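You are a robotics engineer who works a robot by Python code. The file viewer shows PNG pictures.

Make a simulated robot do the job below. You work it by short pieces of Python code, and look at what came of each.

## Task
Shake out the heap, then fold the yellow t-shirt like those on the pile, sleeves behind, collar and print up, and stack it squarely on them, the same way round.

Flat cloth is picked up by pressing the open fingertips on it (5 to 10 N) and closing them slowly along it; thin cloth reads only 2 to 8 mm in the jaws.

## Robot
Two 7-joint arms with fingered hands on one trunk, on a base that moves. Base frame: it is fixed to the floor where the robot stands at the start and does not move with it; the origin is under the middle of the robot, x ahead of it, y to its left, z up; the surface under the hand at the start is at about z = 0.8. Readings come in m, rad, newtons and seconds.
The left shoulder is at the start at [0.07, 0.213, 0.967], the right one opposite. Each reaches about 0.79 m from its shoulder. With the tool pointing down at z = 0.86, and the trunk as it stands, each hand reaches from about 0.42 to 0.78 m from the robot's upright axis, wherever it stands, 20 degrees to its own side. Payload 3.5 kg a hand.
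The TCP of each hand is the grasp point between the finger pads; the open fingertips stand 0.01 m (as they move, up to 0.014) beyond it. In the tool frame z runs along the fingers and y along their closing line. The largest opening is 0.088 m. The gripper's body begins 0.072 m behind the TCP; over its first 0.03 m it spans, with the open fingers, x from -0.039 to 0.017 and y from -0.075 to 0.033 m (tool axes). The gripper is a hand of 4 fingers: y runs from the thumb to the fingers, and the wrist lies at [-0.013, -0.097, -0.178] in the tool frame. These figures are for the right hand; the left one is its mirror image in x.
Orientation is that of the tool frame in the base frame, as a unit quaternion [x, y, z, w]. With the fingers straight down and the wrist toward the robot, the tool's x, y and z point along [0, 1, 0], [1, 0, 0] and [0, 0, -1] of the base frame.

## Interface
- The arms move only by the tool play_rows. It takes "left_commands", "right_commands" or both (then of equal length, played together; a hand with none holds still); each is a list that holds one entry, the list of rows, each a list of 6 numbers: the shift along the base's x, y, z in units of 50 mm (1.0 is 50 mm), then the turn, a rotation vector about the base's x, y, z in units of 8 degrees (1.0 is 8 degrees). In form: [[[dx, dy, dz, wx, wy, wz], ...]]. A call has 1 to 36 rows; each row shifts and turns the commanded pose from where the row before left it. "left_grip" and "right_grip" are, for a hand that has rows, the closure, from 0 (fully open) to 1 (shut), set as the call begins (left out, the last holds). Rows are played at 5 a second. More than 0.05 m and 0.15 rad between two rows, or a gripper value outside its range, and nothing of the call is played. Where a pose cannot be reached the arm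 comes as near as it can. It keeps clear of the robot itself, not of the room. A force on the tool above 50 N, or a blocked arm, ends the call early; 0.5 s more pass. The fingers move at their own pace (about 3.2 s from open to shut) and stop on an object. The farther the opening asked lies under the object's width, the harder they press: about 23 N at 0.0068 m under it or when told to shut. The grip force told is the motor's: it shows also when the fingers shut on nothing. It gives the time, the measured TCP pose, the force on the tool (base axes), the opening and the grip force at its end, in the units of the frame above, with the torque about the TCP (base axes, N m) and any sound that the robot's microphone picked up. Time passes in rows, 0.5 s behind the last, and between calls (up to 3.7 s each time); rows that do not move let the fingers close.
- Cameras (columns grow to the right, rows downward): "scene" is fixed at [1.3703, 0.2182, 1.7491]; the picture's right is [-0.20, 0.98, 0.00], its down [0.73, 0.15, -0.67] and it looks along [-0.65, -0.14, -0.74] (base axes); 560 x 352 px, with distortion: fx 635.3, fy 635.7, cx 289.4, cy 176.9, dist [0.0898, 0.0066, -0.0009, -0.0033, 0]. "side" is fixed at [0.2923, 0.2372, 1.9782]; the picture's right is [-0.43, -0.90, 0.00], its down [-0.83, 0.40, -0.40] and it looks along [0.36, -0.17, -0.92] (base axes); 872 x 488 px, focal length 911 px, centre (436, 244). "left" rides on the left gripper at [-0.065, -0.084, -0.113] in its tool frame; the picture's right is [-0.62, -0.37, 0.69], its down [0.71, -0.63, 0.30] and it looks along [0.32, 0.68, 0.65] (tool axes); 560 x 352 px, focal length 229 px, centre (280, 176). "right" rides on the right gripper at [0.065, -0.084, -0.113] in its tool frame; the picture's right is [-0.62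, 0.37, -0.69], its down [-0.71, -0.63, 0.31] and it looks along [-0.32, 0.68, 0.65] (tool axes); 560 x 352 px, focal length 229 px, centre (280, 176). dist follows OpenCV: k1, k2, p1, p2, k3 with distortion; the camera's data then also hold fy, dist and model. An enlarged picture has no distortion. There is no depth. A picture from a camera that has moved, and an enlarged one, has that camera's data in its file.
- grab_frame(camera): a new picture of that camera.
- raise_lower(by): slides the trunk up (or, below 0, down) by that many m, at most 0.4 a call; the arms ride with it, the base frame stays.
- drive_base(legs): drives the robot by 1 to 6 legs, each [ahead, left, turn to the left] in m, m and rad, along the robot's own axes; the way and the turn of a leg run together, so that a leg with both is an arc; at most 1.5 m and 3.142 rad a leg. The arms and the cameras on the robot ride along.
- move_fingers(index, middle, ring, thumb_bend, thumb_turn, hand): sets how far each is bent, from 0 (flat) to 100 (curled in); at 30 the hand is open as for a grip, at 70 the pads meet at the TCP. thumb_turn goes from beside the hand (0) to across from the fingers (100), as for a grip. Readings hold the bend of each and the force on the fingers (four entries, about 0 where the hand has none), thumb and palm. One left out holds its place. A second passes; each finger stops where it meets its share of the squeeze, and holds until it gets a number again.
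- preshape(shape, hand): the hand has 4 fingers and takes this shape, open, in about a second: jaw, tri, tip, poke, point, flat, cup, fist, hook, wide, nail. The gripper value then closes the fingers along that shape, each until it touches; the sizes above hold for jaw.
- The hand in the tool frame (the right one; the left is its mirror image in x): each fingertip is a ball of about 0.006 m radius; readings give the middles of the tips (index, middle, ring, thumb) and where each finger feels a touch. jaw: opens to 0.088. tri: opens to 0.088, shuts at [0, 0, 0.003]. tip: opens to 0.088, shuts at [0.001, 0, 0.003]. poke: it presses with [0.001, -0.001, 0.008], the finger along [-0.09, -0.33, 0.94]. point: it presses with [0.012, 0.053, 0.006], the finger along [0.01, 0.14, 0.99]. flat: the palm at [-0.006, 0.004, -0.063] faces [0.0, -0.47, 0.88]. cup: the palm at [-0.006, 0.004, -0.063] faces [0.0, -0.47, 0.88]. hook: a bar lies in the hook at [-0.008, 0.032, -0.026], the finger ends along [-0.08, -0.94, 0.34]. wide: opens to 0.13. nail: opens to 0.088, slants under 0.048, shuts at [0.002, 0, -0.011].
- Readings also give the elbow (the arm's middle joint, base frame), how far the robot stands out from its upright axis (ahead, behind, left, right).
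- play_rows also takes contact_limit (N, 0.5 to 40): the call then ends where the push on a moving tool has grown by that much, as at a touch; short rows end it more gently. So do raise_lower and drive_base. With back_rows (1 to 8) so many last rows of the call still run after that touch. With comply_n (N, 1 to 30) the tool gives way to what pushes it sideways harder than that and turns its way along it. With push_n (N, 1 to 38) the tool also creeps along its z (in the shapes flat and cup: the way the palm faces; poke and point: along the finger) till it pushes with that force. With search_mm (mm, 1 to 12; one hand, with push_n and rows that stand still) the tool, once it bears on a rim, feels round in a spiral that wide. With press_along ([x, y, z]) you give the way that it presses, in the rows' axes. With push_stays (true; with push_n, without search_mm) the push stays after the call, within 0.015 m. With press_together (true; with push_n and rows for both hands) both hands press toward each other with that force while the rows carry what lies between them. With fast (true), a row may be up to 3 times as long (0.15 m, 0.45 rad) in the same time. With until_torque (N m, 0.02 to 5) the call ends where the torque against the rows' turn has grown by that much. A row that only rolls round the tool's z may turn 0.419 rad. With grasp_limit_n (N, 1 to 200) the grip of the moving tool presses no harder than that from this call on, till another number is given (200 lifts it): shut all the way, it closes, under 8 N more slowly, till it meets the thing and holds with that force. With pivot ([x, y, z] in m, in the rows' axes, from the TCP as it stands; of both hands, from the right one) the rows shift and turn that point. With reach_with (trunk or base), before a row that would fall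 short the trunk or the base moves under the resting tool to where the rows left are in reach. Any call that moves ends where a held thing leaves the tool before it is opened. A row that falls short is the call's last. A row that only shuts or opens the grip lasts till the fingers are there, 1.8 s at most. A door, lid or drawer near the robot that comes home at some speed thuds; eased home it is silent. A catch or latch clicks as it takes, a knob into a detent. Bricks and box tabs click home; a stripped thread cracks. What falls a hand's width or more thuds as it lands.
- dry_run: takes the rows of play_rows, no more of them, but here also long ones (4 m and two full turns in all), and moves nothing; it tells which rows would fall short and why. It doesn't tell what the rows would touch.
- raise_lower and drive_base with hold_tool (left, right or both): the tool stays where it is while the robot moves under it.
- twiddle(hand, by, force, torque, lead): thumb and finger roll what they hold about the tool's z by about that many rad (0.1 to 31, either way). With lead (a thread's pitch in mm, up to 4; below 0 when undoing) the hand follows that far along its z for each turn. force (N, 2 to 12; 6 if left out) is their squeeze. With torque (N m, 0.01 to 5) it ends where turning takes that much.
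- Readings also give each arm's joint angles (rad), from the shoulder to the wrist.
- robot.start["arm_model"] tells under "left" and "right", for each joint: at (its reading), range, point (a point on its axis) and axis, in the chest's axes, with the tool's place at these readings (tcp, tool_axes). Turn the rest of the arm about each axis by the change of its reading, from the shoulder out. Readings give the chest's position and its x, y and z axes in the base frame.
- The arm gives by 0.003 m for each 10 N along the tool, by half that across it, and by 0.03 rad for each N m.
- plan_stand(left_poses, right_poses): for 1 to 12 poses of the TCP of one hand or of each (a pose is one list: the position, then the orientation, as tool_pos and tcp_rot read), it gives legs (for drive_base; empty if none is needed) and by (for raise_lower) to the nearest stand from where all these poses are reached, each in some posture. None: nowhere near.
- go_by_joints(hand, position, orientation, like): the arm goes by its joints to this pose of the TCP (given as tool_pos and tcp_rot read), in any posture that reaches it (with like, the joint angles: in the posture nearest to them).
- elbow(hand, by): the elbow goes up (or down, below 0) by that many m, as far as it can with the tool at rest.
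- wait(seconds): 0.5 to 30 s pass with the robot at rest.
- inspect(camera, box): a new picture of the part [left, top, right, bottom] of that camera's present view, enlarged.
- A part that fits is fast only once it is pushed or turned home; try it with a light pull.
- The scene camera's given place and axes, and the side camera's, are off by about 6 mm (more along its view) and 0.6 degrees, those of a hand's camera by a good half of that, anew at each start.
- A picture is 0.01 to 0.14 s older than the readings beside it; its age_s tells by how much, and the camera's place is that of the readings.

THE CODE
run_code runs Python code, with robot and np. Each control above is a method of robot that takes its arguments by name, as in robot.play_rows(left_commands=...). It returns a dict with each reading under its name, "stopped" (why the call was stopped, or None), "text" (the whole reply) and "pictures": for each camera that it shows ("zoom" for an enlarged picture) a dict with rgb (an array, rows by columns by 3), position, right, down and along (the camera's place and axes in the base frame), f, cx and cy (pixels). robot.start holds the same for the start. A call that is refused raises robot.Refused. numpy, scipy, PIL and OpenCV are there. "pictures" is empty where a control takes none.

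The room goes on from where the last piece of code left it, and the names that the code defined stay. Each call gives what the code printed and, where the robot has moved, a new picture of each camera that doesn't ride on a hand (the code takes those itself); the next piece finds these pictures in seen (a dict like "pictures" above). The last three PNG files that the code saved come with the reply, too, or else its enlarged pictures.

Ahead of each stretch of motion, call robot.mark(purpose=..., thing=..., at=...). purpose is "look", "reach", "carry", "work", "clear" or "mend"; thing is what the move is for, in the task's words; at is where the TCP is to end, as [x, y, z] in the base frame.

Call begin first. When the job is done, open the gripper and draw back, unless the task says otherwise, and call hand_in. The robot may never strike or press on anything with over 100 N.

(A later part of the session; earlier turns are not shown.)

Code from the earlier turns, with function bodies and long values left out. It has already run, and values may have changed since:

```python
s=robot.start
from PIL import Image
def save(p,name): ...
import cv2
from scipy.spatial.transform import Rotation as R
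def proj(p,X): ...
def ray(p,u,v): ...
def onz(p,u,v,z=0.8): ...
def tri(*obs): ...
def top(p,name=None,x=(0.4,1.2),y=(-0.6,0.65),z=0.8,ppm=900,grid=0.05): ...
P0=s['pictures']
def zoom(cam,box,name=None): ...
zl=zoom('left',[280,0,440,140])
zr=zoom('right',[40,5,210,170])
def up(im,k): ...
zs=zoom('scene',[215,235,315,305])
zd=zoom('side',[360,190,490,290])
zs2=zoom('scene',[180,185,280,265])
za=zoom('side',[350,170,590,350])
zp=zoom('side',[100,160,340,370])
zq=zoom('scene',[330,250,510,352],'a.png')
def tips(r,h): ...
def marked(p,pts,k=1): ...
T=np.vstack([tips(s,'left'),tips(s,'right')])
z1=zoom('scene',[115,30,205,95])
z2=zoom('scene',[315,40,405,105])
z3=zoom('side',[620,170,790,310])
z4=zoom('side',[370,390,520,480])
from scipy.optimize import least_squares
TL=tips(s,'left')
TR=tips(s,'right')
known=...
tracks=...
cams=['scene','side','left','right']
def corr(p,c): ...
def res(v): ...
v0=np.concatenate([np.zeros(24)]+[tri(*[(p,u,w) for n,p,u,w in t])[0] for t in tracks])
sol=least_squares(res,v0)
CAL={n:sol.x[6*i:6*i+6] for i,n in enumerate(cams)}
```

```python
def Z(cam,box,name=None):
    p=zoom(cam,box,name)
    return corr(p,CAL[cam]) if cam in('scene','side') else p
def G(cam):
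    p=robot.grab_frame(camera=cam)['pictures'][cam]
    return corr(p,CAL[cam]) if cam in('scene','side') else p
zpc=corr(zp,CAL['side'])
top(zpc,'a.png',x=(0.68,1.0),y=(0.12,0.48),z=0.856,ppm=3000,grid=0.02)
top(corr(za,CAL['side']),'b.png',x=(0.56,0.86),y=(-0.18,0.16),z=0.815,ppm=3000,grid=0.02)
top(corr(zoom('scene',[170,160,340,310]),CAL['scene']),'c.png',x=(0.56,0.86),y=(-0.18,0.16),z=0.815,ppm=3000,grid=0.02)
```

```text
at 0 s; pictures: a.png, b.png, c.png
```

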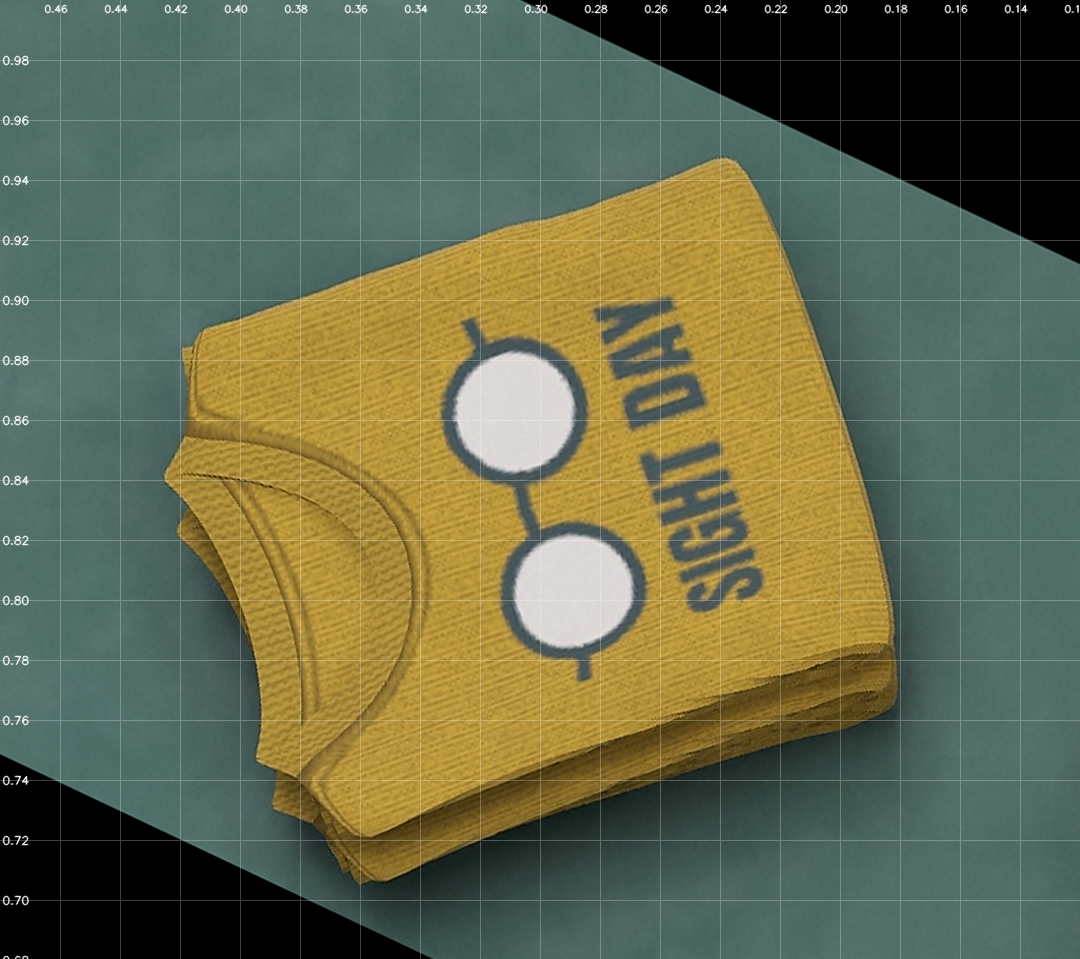

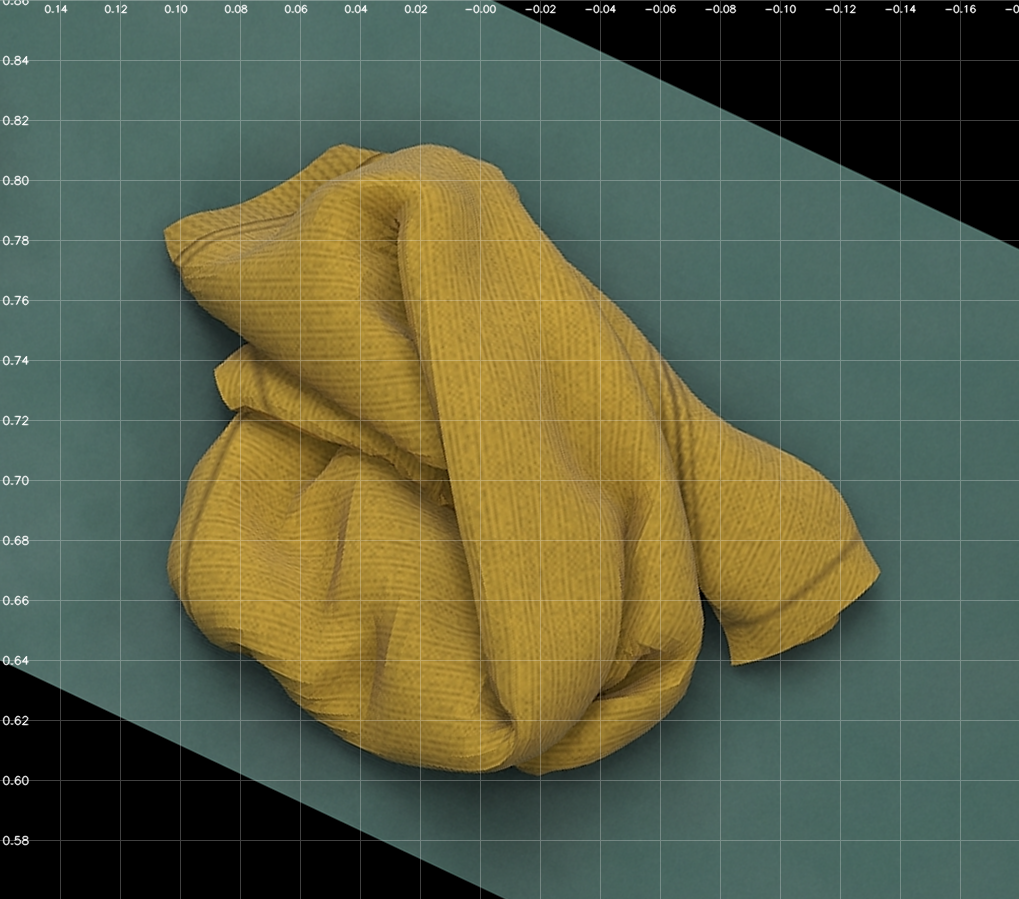

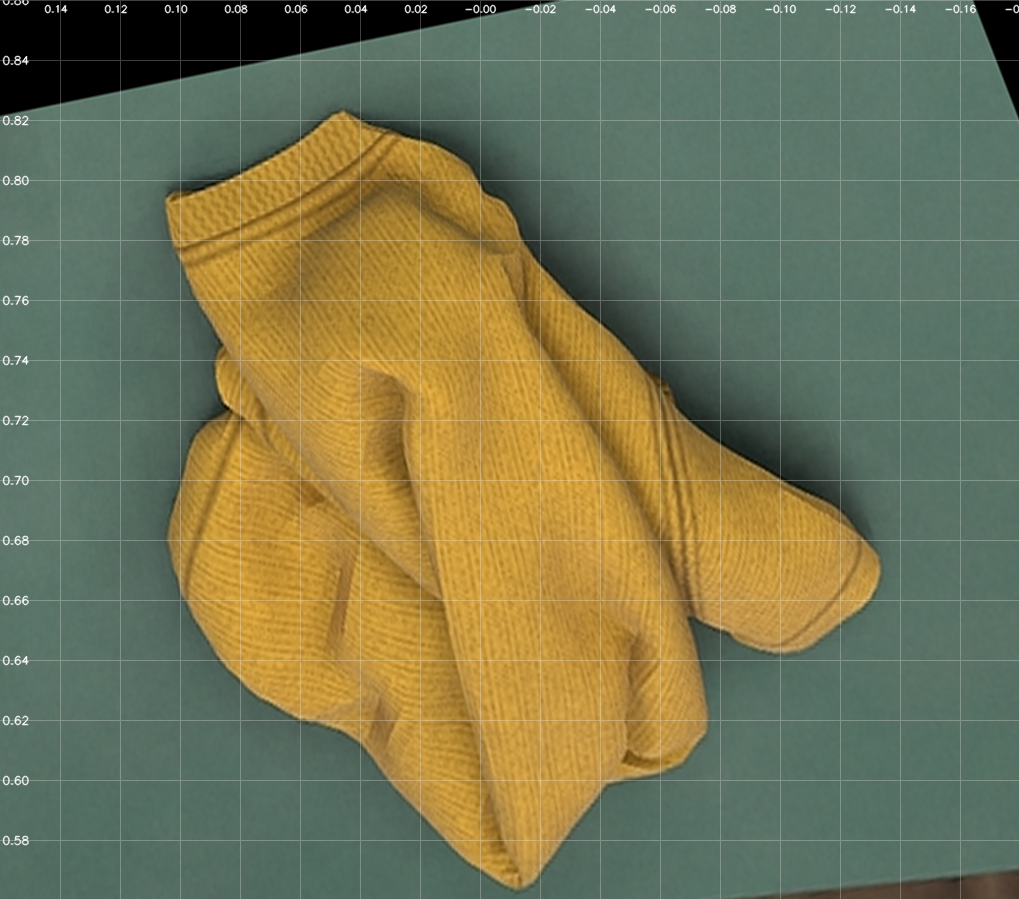

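```python
AM=s['arm_model']
def rodr(a,t):
    K=np.array([[0,-a[2],a[1]],[a[2],0,-a[0]],[-a[1],a[0],0]]);return np.eye(3)+np.sin(t)*K+(1-np.cos(t))*K@K
ARM={h:dict(at=np.array(AM[h]['at']),rng=np.array(AM[h]['range']),P=np.array(AM[h]['point']),A=np.array(AM[h]['axis'])/np.linalg.norm(AM[h]['axis'],axis=1)[:,None],tcp=np.array(AM[h]['tcp']),Rt=np.array(AM[h]['tool_axes']).T) for h in('left','right')}
def fk(h,q):
    m=ARM[h];Rm=np.eye(3);t=np.zeros(3);Ps=[];As=[]
    for i in range(7):
        Ps.append(Rm@m['P'][i]+t);As.append(Rm@m['A'][i])
        Ri=rodr(m['A'][i],q[i]-m['at'][i]);t=t+Rm@(m['P'][i]-Ri@m['P'][i]);Rm=Rm@Ri
    return Rm@m['tcp']+t,Rm@m['Rt'],np.array(Ps),np.array(As)
def ik(h,p,Rd,q0,it=60):
    m=ARM[h];q=np.array(q0,float);lo=m['rng'][:,0]+0.05;hi=m['rng'][:,1]-0.05
    for k in range(it):
        x,Rm,Ps,As=fk(h,q);e=np.r_[p-x,0.3*R.from_matrix(Rd@Rm.T).as_rotvec()]
        if np.linalg.norm(e)<5e-4:break
        J=np.vstack([np.cross(As,x-Ps).T,0.3*As.T])
        dq=J.T@np.linalg.solve(J@J.T+1e-3*np.eye(6),e)
        blk=((q<=lo)&(dq<0))|((q>=hi)&(dq>0))
        if blk.any():
            J[:,blk]=0;dq=J.T@np.linalg.solve(J@J.T+1e-3*np.eye(6),e)
        q=np.clip(q+dq*min(1,0.4/max(abs(dq).max(),1e-9)),lo,hi)
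    return q,np.linalg.norm(e)
R0=R.from_matrix(np.array([[0,1,0],[1,0,0],[0,0,-1]]).T)
def ori(yaw=0,pitch=0,roll=0):
    # yaw: heading of tool y (thumb->fingers); pitch>0: fingers point ahead along that heading; roll>0: fingers point to its left
    return R.from_euler('z',yaw,degrees=True)*R.from_euler('x',roll,degrees=True)*R.from_euler('y',-pitch,degrees=True)*R0
print(ori(0,30).apply([0,0,1]),ori(0,0,30).apply([0,0,1]))
for ch in (0.967,1.1,1.22):
  for yaw in (-45,0,45,90):
    print('chest',ch,'yaw',yaw)
    for x in (0.8,0.7,0.6,0.5,0.4,0.3):
        row=''
        for y in (0.3,0.2,0.1,0,-0.1,-0.2,-0.3,-0.4,-0.5):
            q,e=ik('right',np.array([x,y,0.81-ch]),ori(yaw).as_matrix(),ARM['right']['at'])
            if e>2e-3: q,e=ik('right',np.array([x,y,0.81-ch]),ori(yaw).as_matrix(),[1.2,0.8,0.8,1.4,0.5,0,0])
            row+=' #' if e<2e-3 else ' .'
        print('  ',x,row)
```

```text
[ 0.5    0.    -0.866] [ 0.     0.5   -0.866]
chest 0.967 yaw -45
   0.8  . . . . . . . . .
   0.7  . . . . . # # # .
   0.6  . . . . # # # # #
   0.5  . . . # # # # # #
   0.4  . . . # # # # # .
   0.3  . . . # . . . . #
chest 0.967 yaw 0
   0.8  . . . . . . . . .
   0.7  . . . # # # # # .
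   0.6  . . # # # # # # #
   0.5  . . # # # # # # #
   0.4  . . # # # . # # #
   0.3  . . # . . . . . #
chest 0.967 yaw 45
   0.8  . . . . . . . . .
   0.7  . . . # # # . . .
   0.6  . . # # # # # # .
   0.5  . # # # # # # # #
   0.4  . # # # # # # # #
   0.3  . # # . . . . # #
chest 0.967 yaw 90
   0.8  . . . . . . . . .
   0.7  . . . . . . . . .
   0.6  . . # # # # # . .
   0.5  . # # # # # # # #
   0.4  . # # # # # # # #
   0.3  . # # # . # # . .
chest 1.1 yaw -45
   0.8  . . . . . . . . .
   0.7  . . . . . # # # .
   0.6  . . . . # # # # #
   0.5  . . . # # # # # #
   0.4  . . . . # # # # #
   0.3  . . . . # . . . #
chest 1.1 yaw 0
   0.8  . . . . . . . . .
   0.7  . . . . # # # # .
   0.6  . . # # # # # # #
   0.5  . . # # # # # # #
   0.4  . . # # # # # # #
   0.3  . . . . . . . # #
chest 1.1 yaw 45
   0.8  . . . . . . . . .
   0.7  . . . . # # . . .
   0.6  . . # # # # # # .
   0.5  . # # # # # # # #
   0.4  . # # # # # # # #
   0.3  . # # . . . # # #
chest 1.1 yaw 90
   0.8  . . . . . . . . .
   0.7  . . . . . . . . .
   0.6  . . . # # # # . .
   0.5  . # # # # # # # .
   0.4  . # # # # # # # #
   0.3  . # # # # # # # #
chest 1.22 yaw -45
   0.8  . . . . . . . . .
   0.7  . . . . . . . . .
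   0.6  . . . # # # # # #
   0.5  . . # # # # # # #
   0.4  . . . . # # # # #
   0.3  . . . . . # # # #
chest 1.22 yaw 0
   0.8  . . . . . . . . .
   0.7  . . . . # # # . .
   0.6  . . # # # # # # #
   0.5  . . # # # # # # #
   0.4  . # # # # # # # #
   0.3  . # . . # # # # #
chest 1.22 yaw 45
   0.8  . . . . . . . . .
   0.7  . . . . . . . . .
   0.6  . . # # # # # # .
   0.5  . # # # # # # # #
   0.4  . # # # # # # # #
   0.3  . # # # # # # # #
chest 1.22 yaw 90
   0.8  . . . . . . . . .
   0.7  . . . . . . . . .
   0.6  . . . . # . . . .
   0.5  . . # # # # # # .
   0.4  . # # # # # # # #
   0.3  . # # # # # # # #
at 0 s; pictures: none, as the robot has not moved
```

```python
print(tri((corr(zs2,CAL['scene']),450/2,535/2),(corr(za,CAL['side']),497,148),(corr(zr,CAL['right']),795/2,398/2)))
robot.mark(purpose='reach',thing='yellow t-shirt heap',at=[0.72,-0.08,0.81])
r=robot.raise_lower(by=0.21)
r=robot.drive_base(legs=[[0.27,0,0]])
print(r['text'])
pr=G('right');pl=G('left')
Image.fromarray(np.vstack([up(pr['rgb'],2),up(pl['rgb'],2)])).save('a.png')
```

```text
(array([ 0.7374, -0.0556,  0.8249]), [array([-3.2, -8.1]), array([-12.2,  -4.4]), array([-0.6,  5.8])])
t: 5.9
left_tool_pos: [0.6977, 0.1337, 1.2188]
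left_tcp_rot: [0.71, 0.705, -0.004, 0.0]
left_force: [-0.1, 0.5, 0.1]
left_torque: [-0.06, 0.0, -0.03]
left_gripper_width: 0.0878
left_gripper_force: 0.1
left_shape: jaw
left_bend: [30.0, 30.0, 30.0, 30.0, 97.0]
left_finger forces: [0.0, 0.1, 0.0, 0.1, 0.0, 0.0]
left_fingertips: [[-0.005, 0.0487, 0.0027], [0.0095, 0.0504, 0.0031], [0.0225, 0.05, -0.0004], [-0.0002, -0.0498, 0.0012]]
left_joint angles: [2.777, 0.564, 1.18, 2.007, 1.299, -0.394, -0.164]
left_elbow: [0.444, 0.347, 1.419]
right_tool_pos: [0.7968, -0.1867, 1.2528]
right_tcp_rot: [0.706, 0.708, -0.001, -0.001]
right_force: [-0.3, -0.1, 0.6]
right_torque: [0.0, 0.01, -0.01]
right_gripper_width: 0.0878
right_gripper_force: 0.0
right_shape: jaw
right_bend: [30.0, 30.0, 30.0, 30.0, 97.0]
right_finger forces: [0.1, 0.1, 0.0, 0.1, 0.0, 0.0]
right_fingertips: [[0.0053, 0.0487, 0.0016], [-0.0084, 0.0493, 0.0029], [-0.0231, 0.0499, 0.0006], [0.0005, -0.0497, 0.0015]]
right_joint angles: [2.686, 0.463, 0.972, 1.508, 1.218, -0.44, -0.578]
right_elbow: [0.472, -0.325, 1.4159]
trunk travel left (down, up): [-0.74, 0.1]
robot x, y, heading: [0.2659, -0.003, -0.009]
stands out: [0.59, 0.26, 0.42, 0.4]
chest position: [0.2709, -0.0006, 1.1765]
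chest axes: [[1.0, -0.0045, -0.0027], [0.0045, 1.0, 0.0001], [0.0027, -0.0001, 1.0]]
at 6 s; pictures: scene, side, a.png
```

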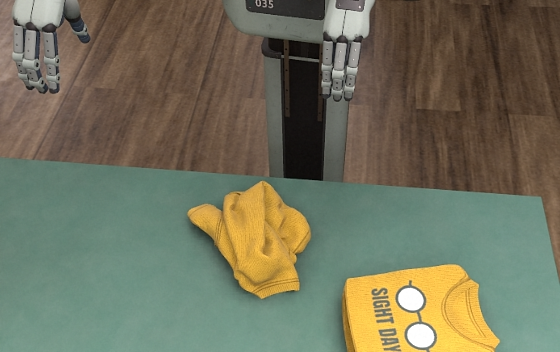

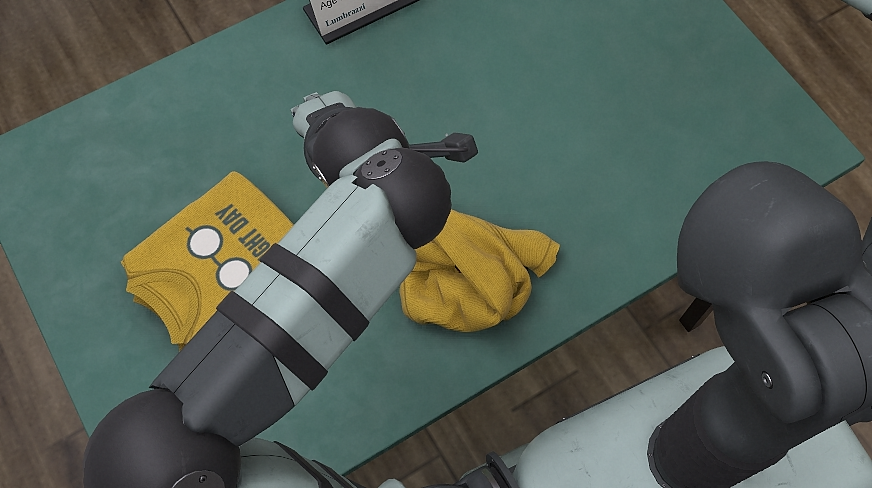

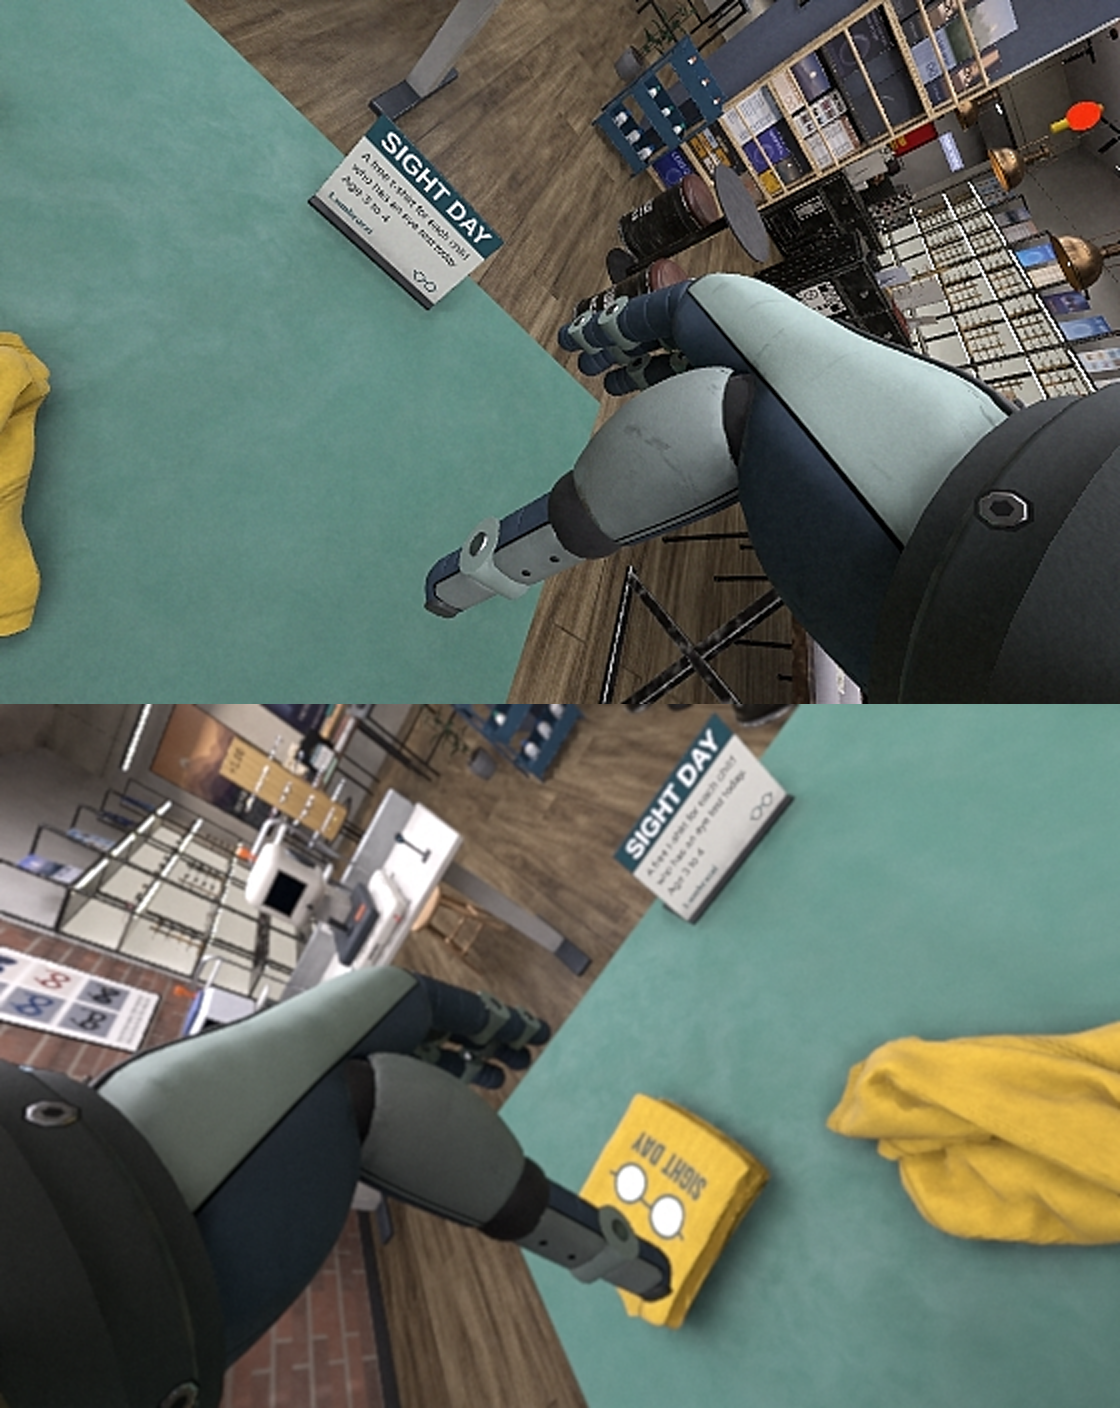

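```python
from scipy.interpolate import PchipInterpolator
from scipy.spatial.transform import Slerp
ST=r
def pose(h,r=None):
    r=r or ST
    return np.array(r[h+'_tool_pos'],float),R.from_quat(r[h+'_tcp_rot'])
def to_rows(P,Q):
    return [list(map(float,np.r_[(P[i+1]-P[i])/0.05,(Q[i+1]*Q[i].inv()).as_rotvec()/np.radians(8)])) for i in range(len(P)-1)]
def plan(step=0.04,turn=0.12,n=None,ease=0.5,start=None,**W):
    # W: hand -> list of (pos,rot or None); same number of way points for both hands
    D={}
    for h,w in W.items():
        p,q=(start or {}).get(h) or pose(h);Ps=[p];Qs=[q]
        for a,b in w: Ps.append(np.array(a,float));Qs.append(b if b is not None else Qs[-1])
        D[h]=(np.array(Ps),Qs)
    m=len(next(iter(D.values()))[0])
    seg=np.array([max(max(np.linalg.norm(P[i+1]-P[i])/step,(Q[i+1]*Q[i].inv()).magnitude()/turn,1e-3) for P,Q in D.values()) for i in range(m-1)])
    t=np.r_[0,np.cumsum(seg)];N=n or max(1,int(np.ceil(t[-1]*(1+0.3*ease))))
    while True:
        u=np.linspace(0,1,N+1);u=u-ease*np.sin(2*np.pi*u)/(2*np.pi);tt=np.clip(u*t[-1],0,t[-1]);out={}
        for h,(P,Q) in D.items():
            PP=PchipInterpolator(t,P)(tt) if m>2 else P[0]+np.outer(tt/t[-1],P[1]-P[0])
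            QQ=Slerp(t,R.concatenate(Q))(tt);out[h]=to_rows(PP,QQ)
        A=np.vstack(list(out.values()))
        if np.linalg.norm(A[:,:3],axis=1).max()<0.98 and np.linalg.norm(A[:,3:],axis=1).max()*np.radians(8)<0.147:break
        N+=1
    return out
def brief(r):
    o='t %.1f stopped=%s base=%s chest z=%.3f'%(r['t'],r['stopped'],r.get('robot x, y, heading'),r['chest position'][2])
    for h in('left','right'):
        e=(R.from_quat(r[h+'_tcp_rot'])*R0.inv()).as_euler('ZXY',degrees=True)
        o+='\n %s p=%s yaw,pitch,roll=%s F=%s w=%s gf=%s ff=%s q=%s'%(h,r[h+'_tool_pos'],np.round([e[0],-e[2],e[1]]),r[h+'_force'],r[h+'_gripper_width'],r[h+'_gripper_force'],r[h+'_finger forces'],np.round(r[h+'_joint angles'],2))
    extra=[l for l in r['text'].split('\n') if not l.startswith(('left_','right_','t:','trunk travel','robot x','stands out','chest '))]
    print(o);print(' ',' | '.join(extra))
def play(rows,show=True,**kw):
    global ST
    ST=robot.play_rows(**{h+'_commands':[v] for h,v in rows.items()},**kw)
    if show:brief(ST)
    return ST
def dry(rows):
    r=robot.dry_run(**{h+'_commands':[v] for h,v in rows.items()});print('DRY',len(next(iter(rows.values()))),r['text']);return r
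def still(n,*hs): return {h:[[0.]*6]*n for h in hs}
rows=plan(right=[([0.716,-0.081,0.885],ori(-10))])
dry(rows)
dry(plan(right=[([0.716,-0.081,0.885],ori(-10)),([0.716,-0.081,0.805],ori(-10)),([0.74,-0.1,1.1],ori(0,10)),([0.76,-0.12,1.36],ori(10,35))]))
```

```text
DRY 12 every row is in reach
right fingertips at the last pose, as now bent (base frame): [[0.764, -0.085, 0.884], [0.762, -0.099, 0.883], [0.76, -0.112, 0.886], [0.665, -0.072, 0.884]]
Traceback (most recent call last):
  File "code11", line 46, in <module>
    dry(plan(right=[([0.716,-0.081,0.885],ori(-10)),([0.716,-0.081,0.805],ori(-10)),([0.74,-0.1,1.1],ori(0,10)),([0.76,-0.12,1.36],ori(10,35))]))
    ~~~^^^^^^^^^^^^^^^^^^^^^^^^^^^^^^^^^^^^^^^^^^^^^^^^^^^^^^^^^^^^^^^^^^^^^^^^^^^^^^^^^^^^^^^^^^^^^^^^^^^^^^^^^^^^^^^^^^^^^^^^^^^^^^^^^^^^^^^^^^
  File "code11", line 42, in dry
    r=robot.dry_run(**{h+'_commands':[v] for h,v in rows.items()});print('DRY',len(next(iter(rows.values()))),r['text']);return r
Refused: the rows must be a list of 1 to 36 entries
at 6 s; pictures: scene, side
```

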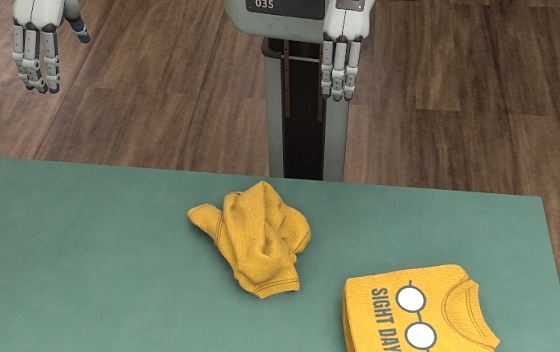

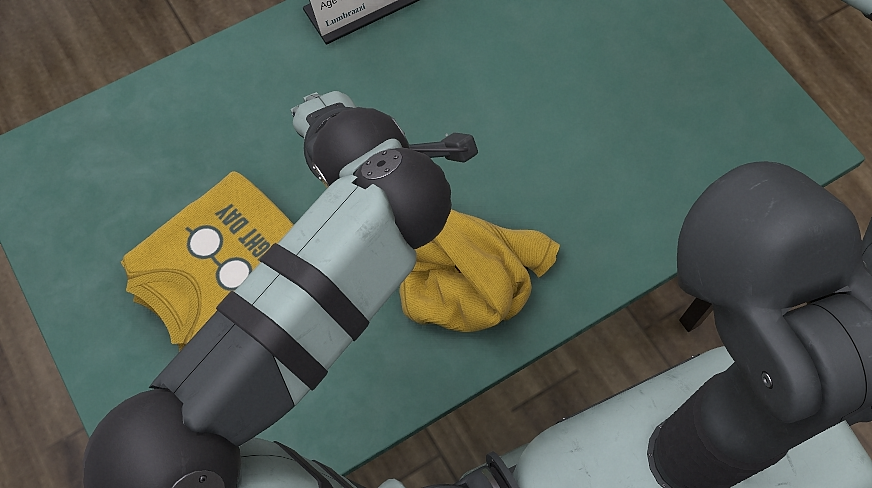

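```python
def dryw(**W):
    out={}
    for h,w in W.items():
        p,q=pose(h);P=[p];Q=[q]
        for a,b in w:P.append(np.array(a,float));Q.append(b if b is not None else Q[-1])
        out[h]=to_rows(P,Q)
    return dry(out)
dryw(right=[([0.716,-0.081,0.885],ori(-10)),([0.716,-0.081,0.805],ori(-10)),([0.74,-0.1,1.1],ori(0,10)),([0.76,-0.12,1.36],ori(10,35))])
robot.mark(purpose='reach',thing='yellow t-shirt, shoulder',at=[0.716,-0.081,0.81])
play(rows,right_grip=0.42)
pr=G('right');save(pr,'a.png');Image.fromarray(up(pr['rgb'],2)).save('a.png')
zz=Z('scene',[150,110,330,300]);Image.fromarray(marked(zz,tips(ST,'right'),2)).save('b.png')
```

```text
DRY 4 every row is in reach
right fingertips at the last pose, as now bent (base frame): [[0.798, -0.108, 1.387], [0.802, -0.121, 1.387], [0.803, -0.135, 1.389], [0.719, -0.127, 1.331]]
t 9.2 stopped=None base=[0.2658, -0.003, -0.009] chest z=1.177
 left p=[0.6979, 0.1345, 1.2188] yaw,pitch,roll=[-0. -0. -0.] F=[-0.2, -0.1, -0.1] w=0.0878 gf=0.1 ff=[0.0, 0.0, 0.0, 0.1, 0.0, 0.0] q=[ 2.78  0.56  1.18  2.01  1.3  -0.39 -0.16]
 right p=[0.7147, -0.0809, 0.8855] yaw,pitch,roll=[-10.   0.   0.] F=[-0.1, 0.0, -0.3] w=0.0532 gf=0.1 ff=[0.0, 0.0, 0.0, 0.0, 0.0, 0.1] q=[2.01 0.09 0.86 2.11 1.12 0.5  0.56]
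  right joints allow a turn about the tool's z of: [1.92, -3.665]
at 9 s; pictures: scene, side, a.png, b.png
```

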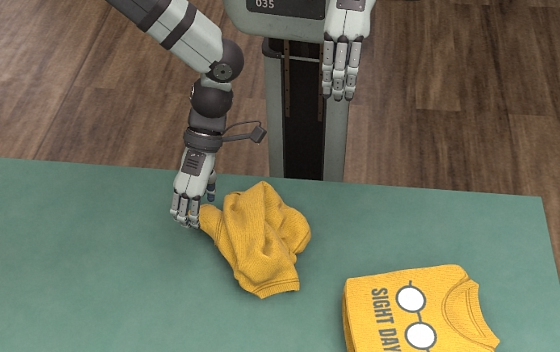

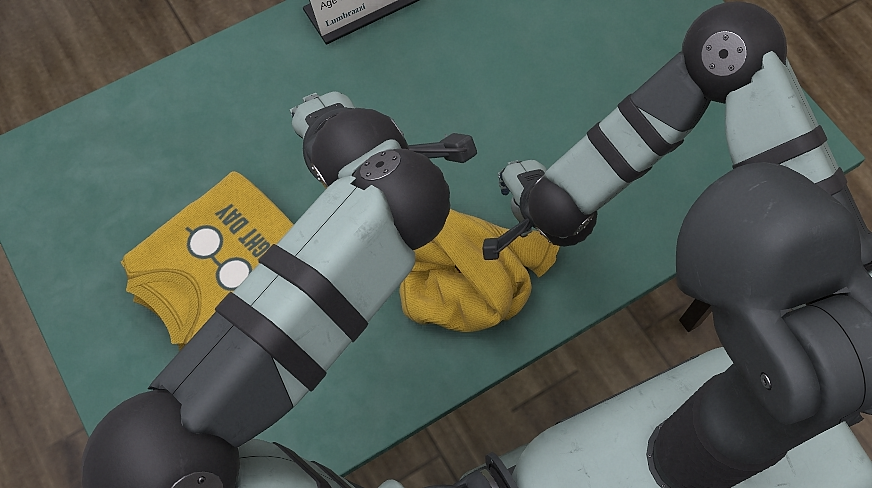

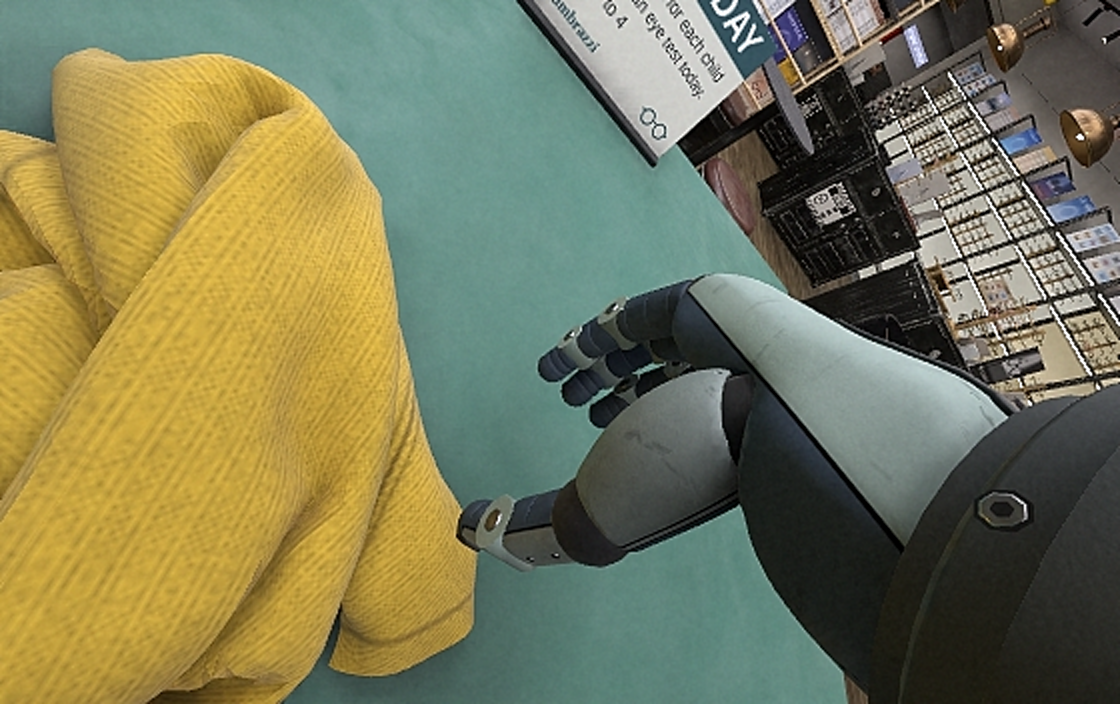

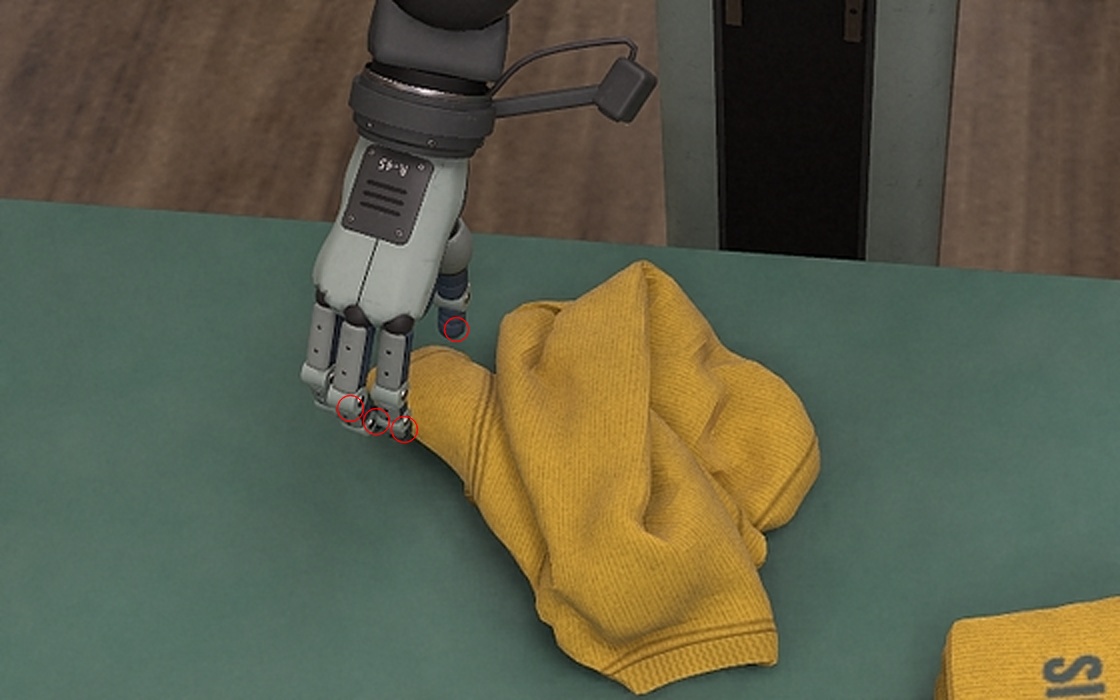

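```python
play(plan(step=0.015,ease=0,right=[([0.713,-0.078,0.802],ori(-10))]),contact_limit=4)
print(ST['right_fingertips'])
pr=G('right');Image.fromarray(up(pr['rgb'],2)).save('a.png')
zz=Z('scene',[170,180,300,290]);Image.fromarray(marked(zz,tips(ST,'right'),2)).save('b.png')
```

```text
t 13.1 stopped=stopped in row 6 (right hand): the force on the tool changed by as much as was asked; the commanded pose now lies on the row's line, as far along as the tool got base=[0.2658, -0.003, -0.009] chest z=1.175
 left p=[0.698, 0.1344, 1.2186] yaw,pitch,roll=[-0. -0. -0.] F=[-0.1, 0.3, 0.0] w=0.0878 gf=0.0 ff=[0.0, 0.0, 0.0, 0.0, 0.0, 0.1] q=[ 2.78  0.56  1.18  2.    1.3  -0.4  -0.17]
 right p=[0.7133, -0.0786, 0.8136] yaw,pitch,roll=[-10.  -0.  -0.] F=[-0.5, -0.3, 1.8] w=0.0509 gf=0.1 ff=[0.0, 0.1, 0.1, 0.0, 0.0, 0.0] q=[1.81 0.03 0.76 1.97 1.05 0.64 0.53]
  right joints allow a turn about the tool's z of: [1.745, -3.665] | stopped in row 6 (right hand): the force on the tool changed by as much as was asked; the commanded pose now lies on the row's line, as far along as the tool got
[[0.0054, 0.0312, 0.0035], [-0.0085, 0.0325, 0.0025], [-0.0222, 0.0318, 0.0002], [-0.0006, -0.0318, 0.0022]]
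at 13 s; pictures: scene, side, a.png, b.png
```

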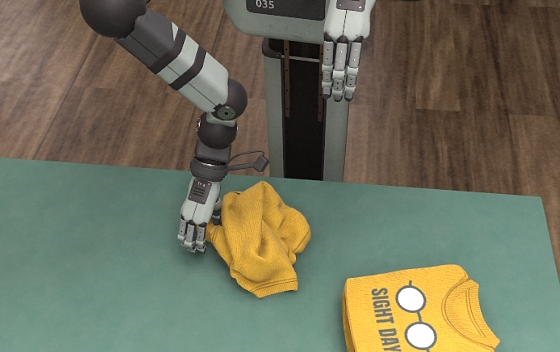

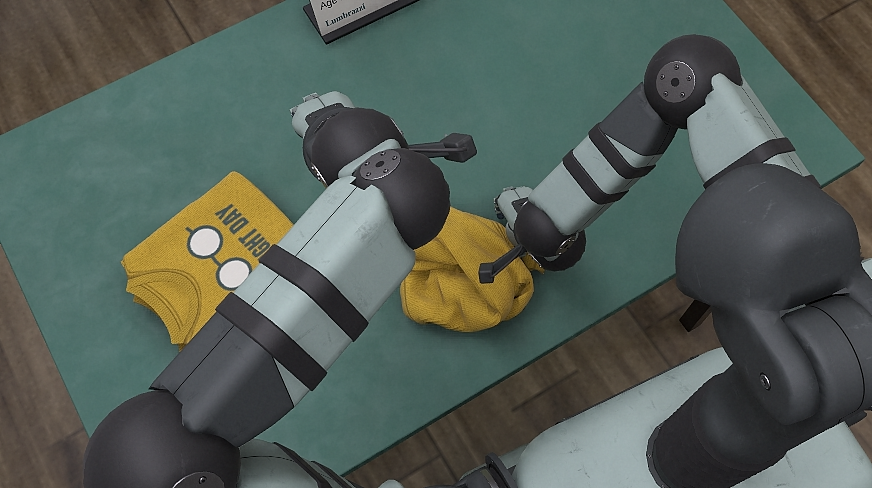

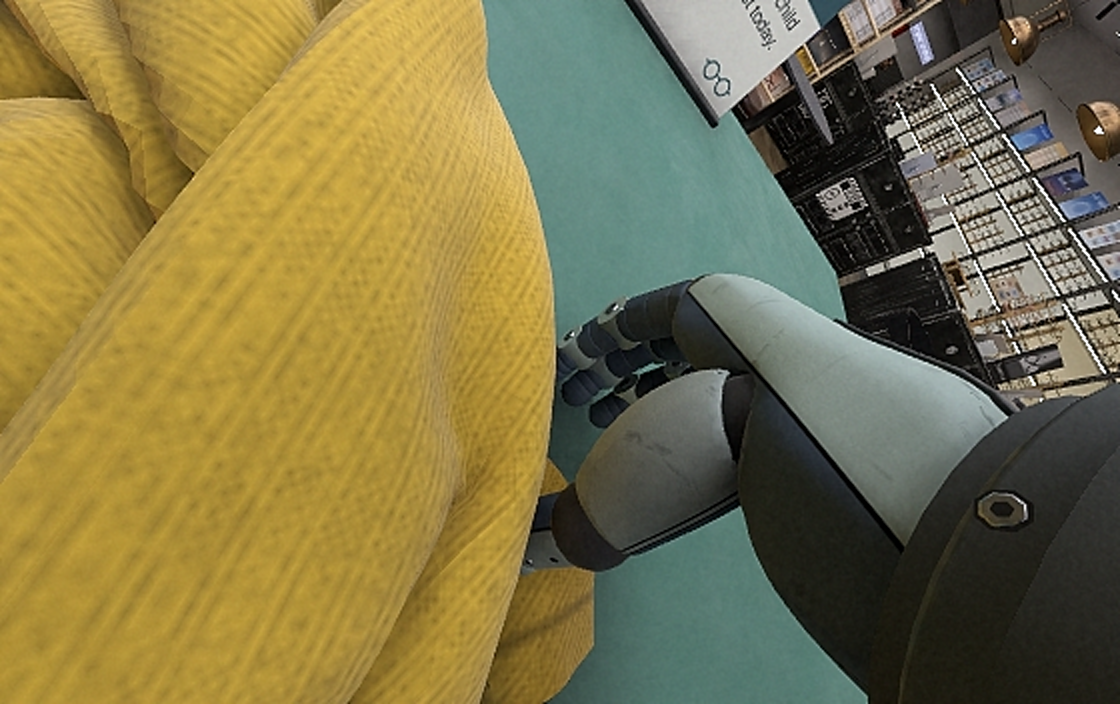

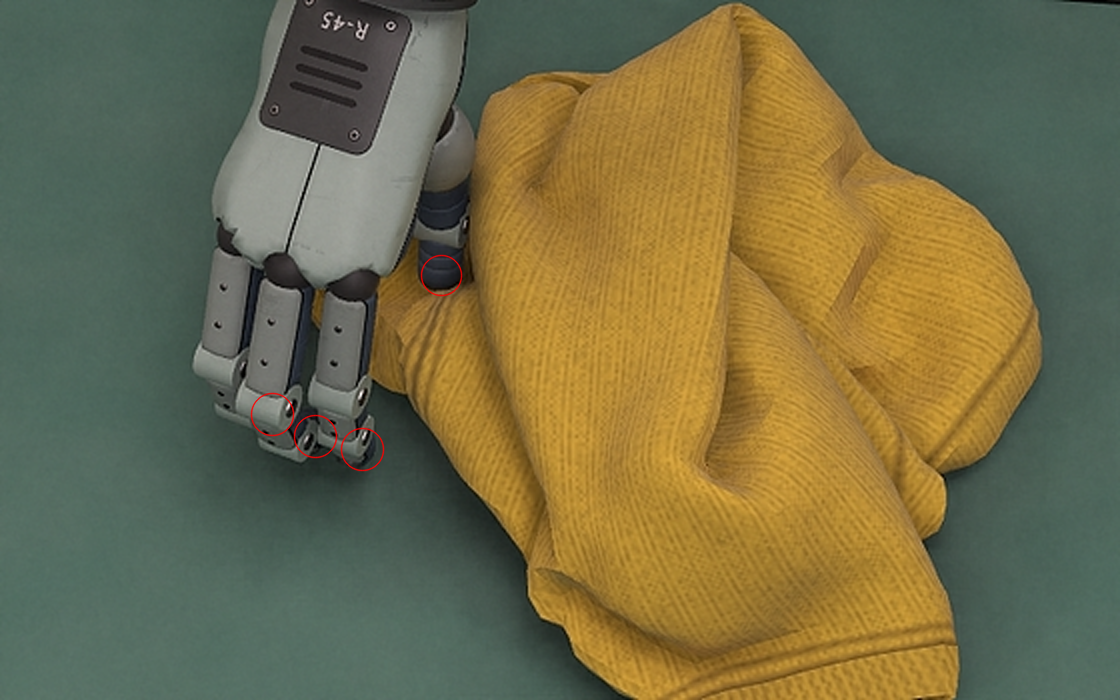

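```python
play(still(3,'right'),push_n=6)
play(still(11,'right'),push_n=6,right_grip=1.0)
print(ST['right_fingertips'])
pr=G('right');Image.fromarray(up(pr['rgb'],2)).save('a.png')
zz=Z('scene',[170,180,300,290]);Image.fromarray(marked(zz,tips(ST,'right'),2)).save('b.png')
```

```text
t 14.0 stopped=None base=[0.2659, -0.003, -0.009] chest z=1.176
 left p=[0.6974, 0.1346, 1.2189] yaw,pitch,roll=[-0. -0. -0.] F=[0.1, -0.1, 0.0] w=0.0878 gf=0.0 ff=[0.0, 0.0, 0.0, 0.1, 0.0, 0.0] q=[ 2.78  0.56  1.18  2.    1.3  -0.4  -0.17]
 right p=[0.7136, -0.0779, 0.8125] yaw,pitch,roll=[-10.  -0.   0.] F=[-0.2, 0.0, 6.8] w=0.0521 gf=0.1 ff=[0.1, 0.0, 0.0, 0.0, 0.1, 0.0] q=[1.81 0.02 0.76 1.97 1.05 0.64 0.53]
  right joints allow a turn about the tool's z of: [1.745, -3.665]
t 18.5 stopped=None base=[0.2658, -0.003, -0.009] chest z=1.176
 left p=[0.6974, 0.1346, 1.2189] yaw,pitch,roll=[-0. -0. -0.] F=[-0.2, 0.0, -0.1] w=0.0878 gf=0.1 ff=[0.0, 0.0, 0.0, 0.0, 0.0, 0.1] q=[ 2.78  0.56  1.18  2.    1.3  -0.4  -0.17]
 right p=[0.7134, -0.0784, 0.813] yaw,pitch,roll=[-10.   0.   0.] F=[-0.6, -0.2, 6.1] w=0.0 gf=23.3 ff=[0.0, 0.0, 0.1, 0.0, 0.0, 0.0] q=[1.81 0.02 0.76 1.97 1.05 0.64 0.53]
  right joints allow a turn about the tool's z of: [1.745, -3.665]
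[[0.0058, 0.0005, 0.0034], [-0.008, 0.0004, 0.0037], [-0.0228, -0.0014, 0.001], [-0.0006, -0.0132, 0.0027]]
at 19 s; pictures: scene, side, a.png, b.png
```

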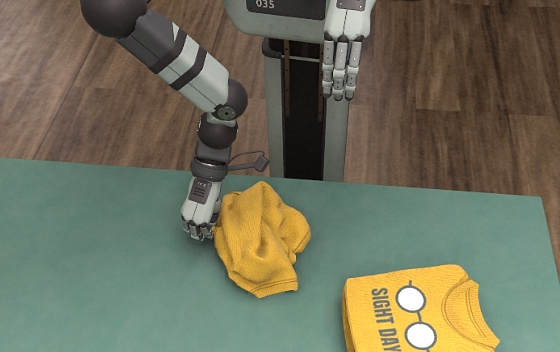

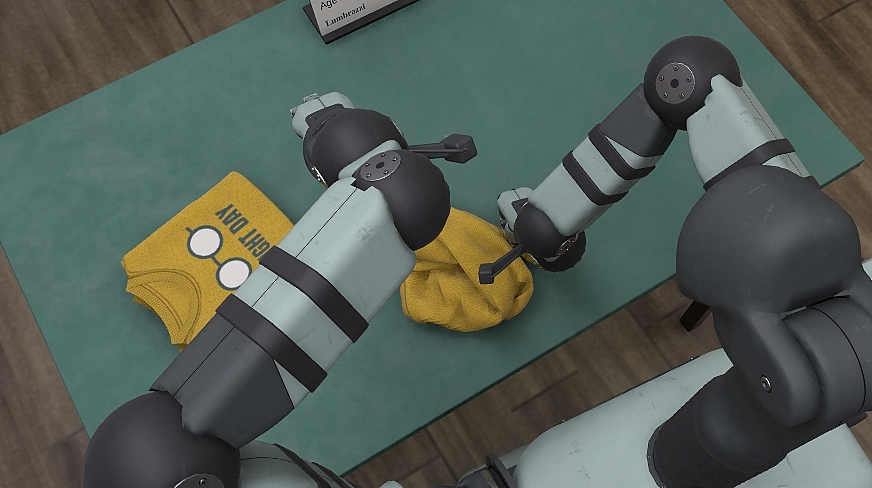

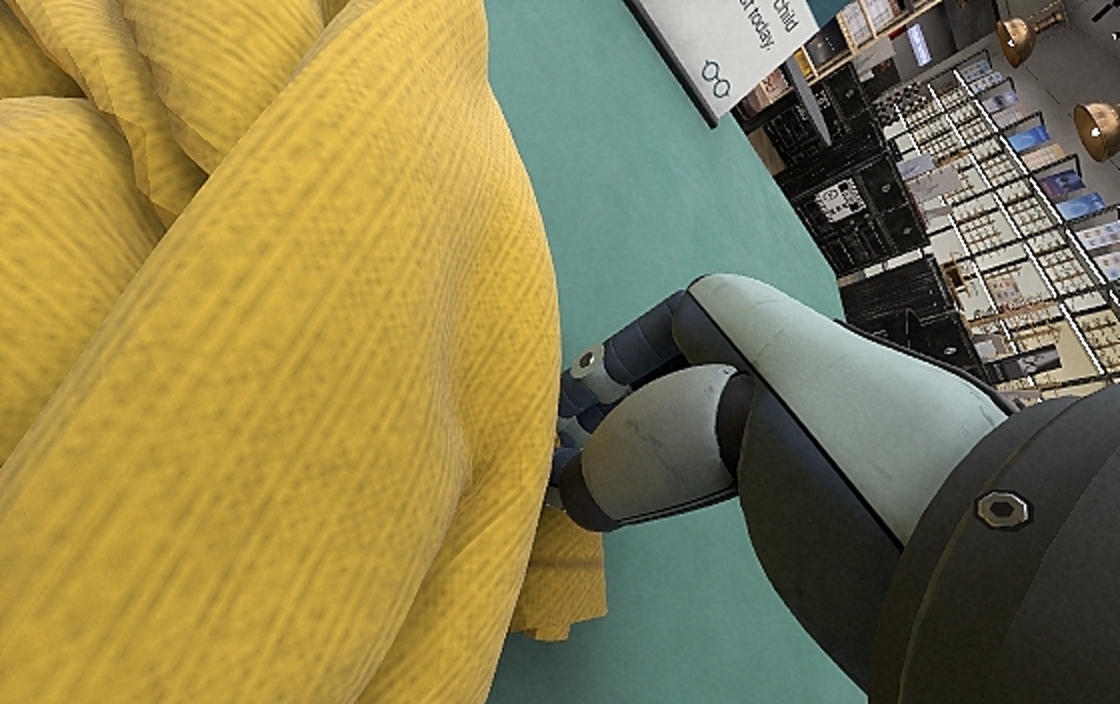

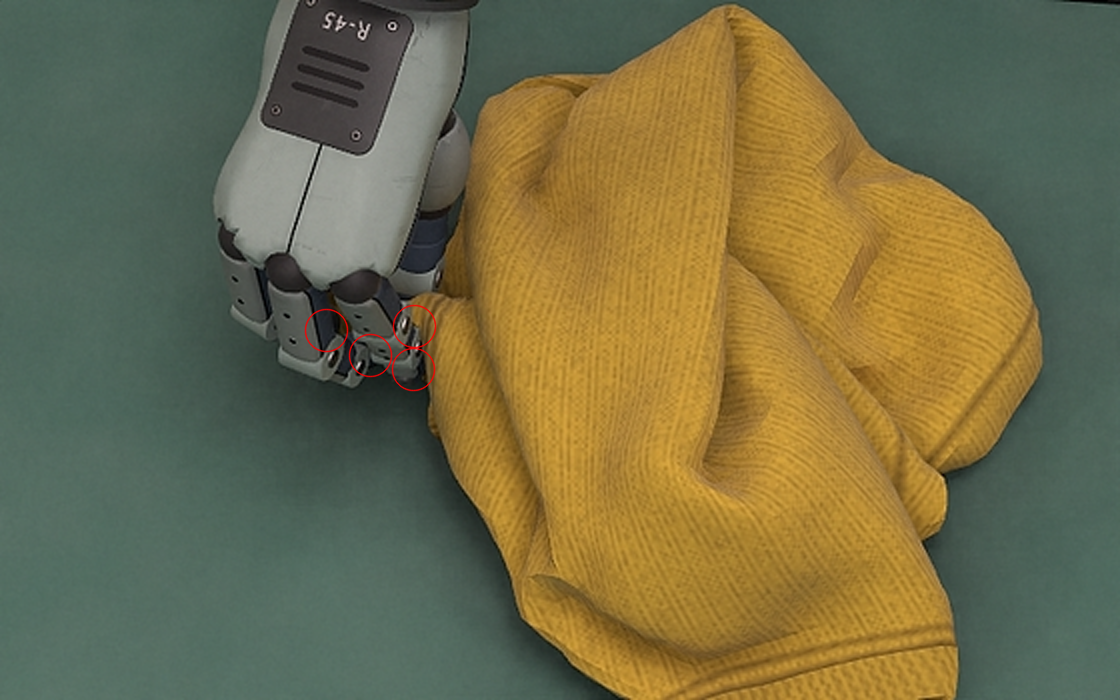

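```python
robot.mark(purpose='work',thing='shake out the yellow t-shirt',at=[0.76,-0.12,1.33])
play(plan(step=0.025,right=[([0.72,-0.088,0.95],ori(-5,5))]))
pr=G('right');Image.fromarray(up(pr['rgb'],2)).save('a.png')
zz=Z('scene',[130,120,340,310]);Image.fromarray(marked(zz,tips(ST,'right'),2)).save('b.png')
```

```text
t 20.3 stopped=None base=[0.2658, -0.003, -0.009] chest z=1.176
 left p=[0.6976, 0.1343, 1.2189] yaw,pitch,roll=[-0. -0. -0.] F=[-0.1, 0.0, -0.2] w=0.0878 gf=0.1 ff=[0.0, 0.1, 0.0, 0.0, 0.0, 0.1] q=[ 2.78  0.56  1.18  2.    1.3  -0.4  -0.17]
 right p=[0.7191, -0.088, 0.9484] yaw,pitch,roll=[-5.  4.  0.] F=[0.2, -0.1, -0.3] w=0.0 gf=23.5 ff=[0.0, 0.0, 0.0, 0.0, 0.1, 0.1] q=[2.18 0.18 0.92 2.24 1.13 0.47 0.5 ]
  right joints allow a turn about the tool's z of: [3.491, -3.491]
at 21 s; pictures: scene, side, a.png, b.png
```

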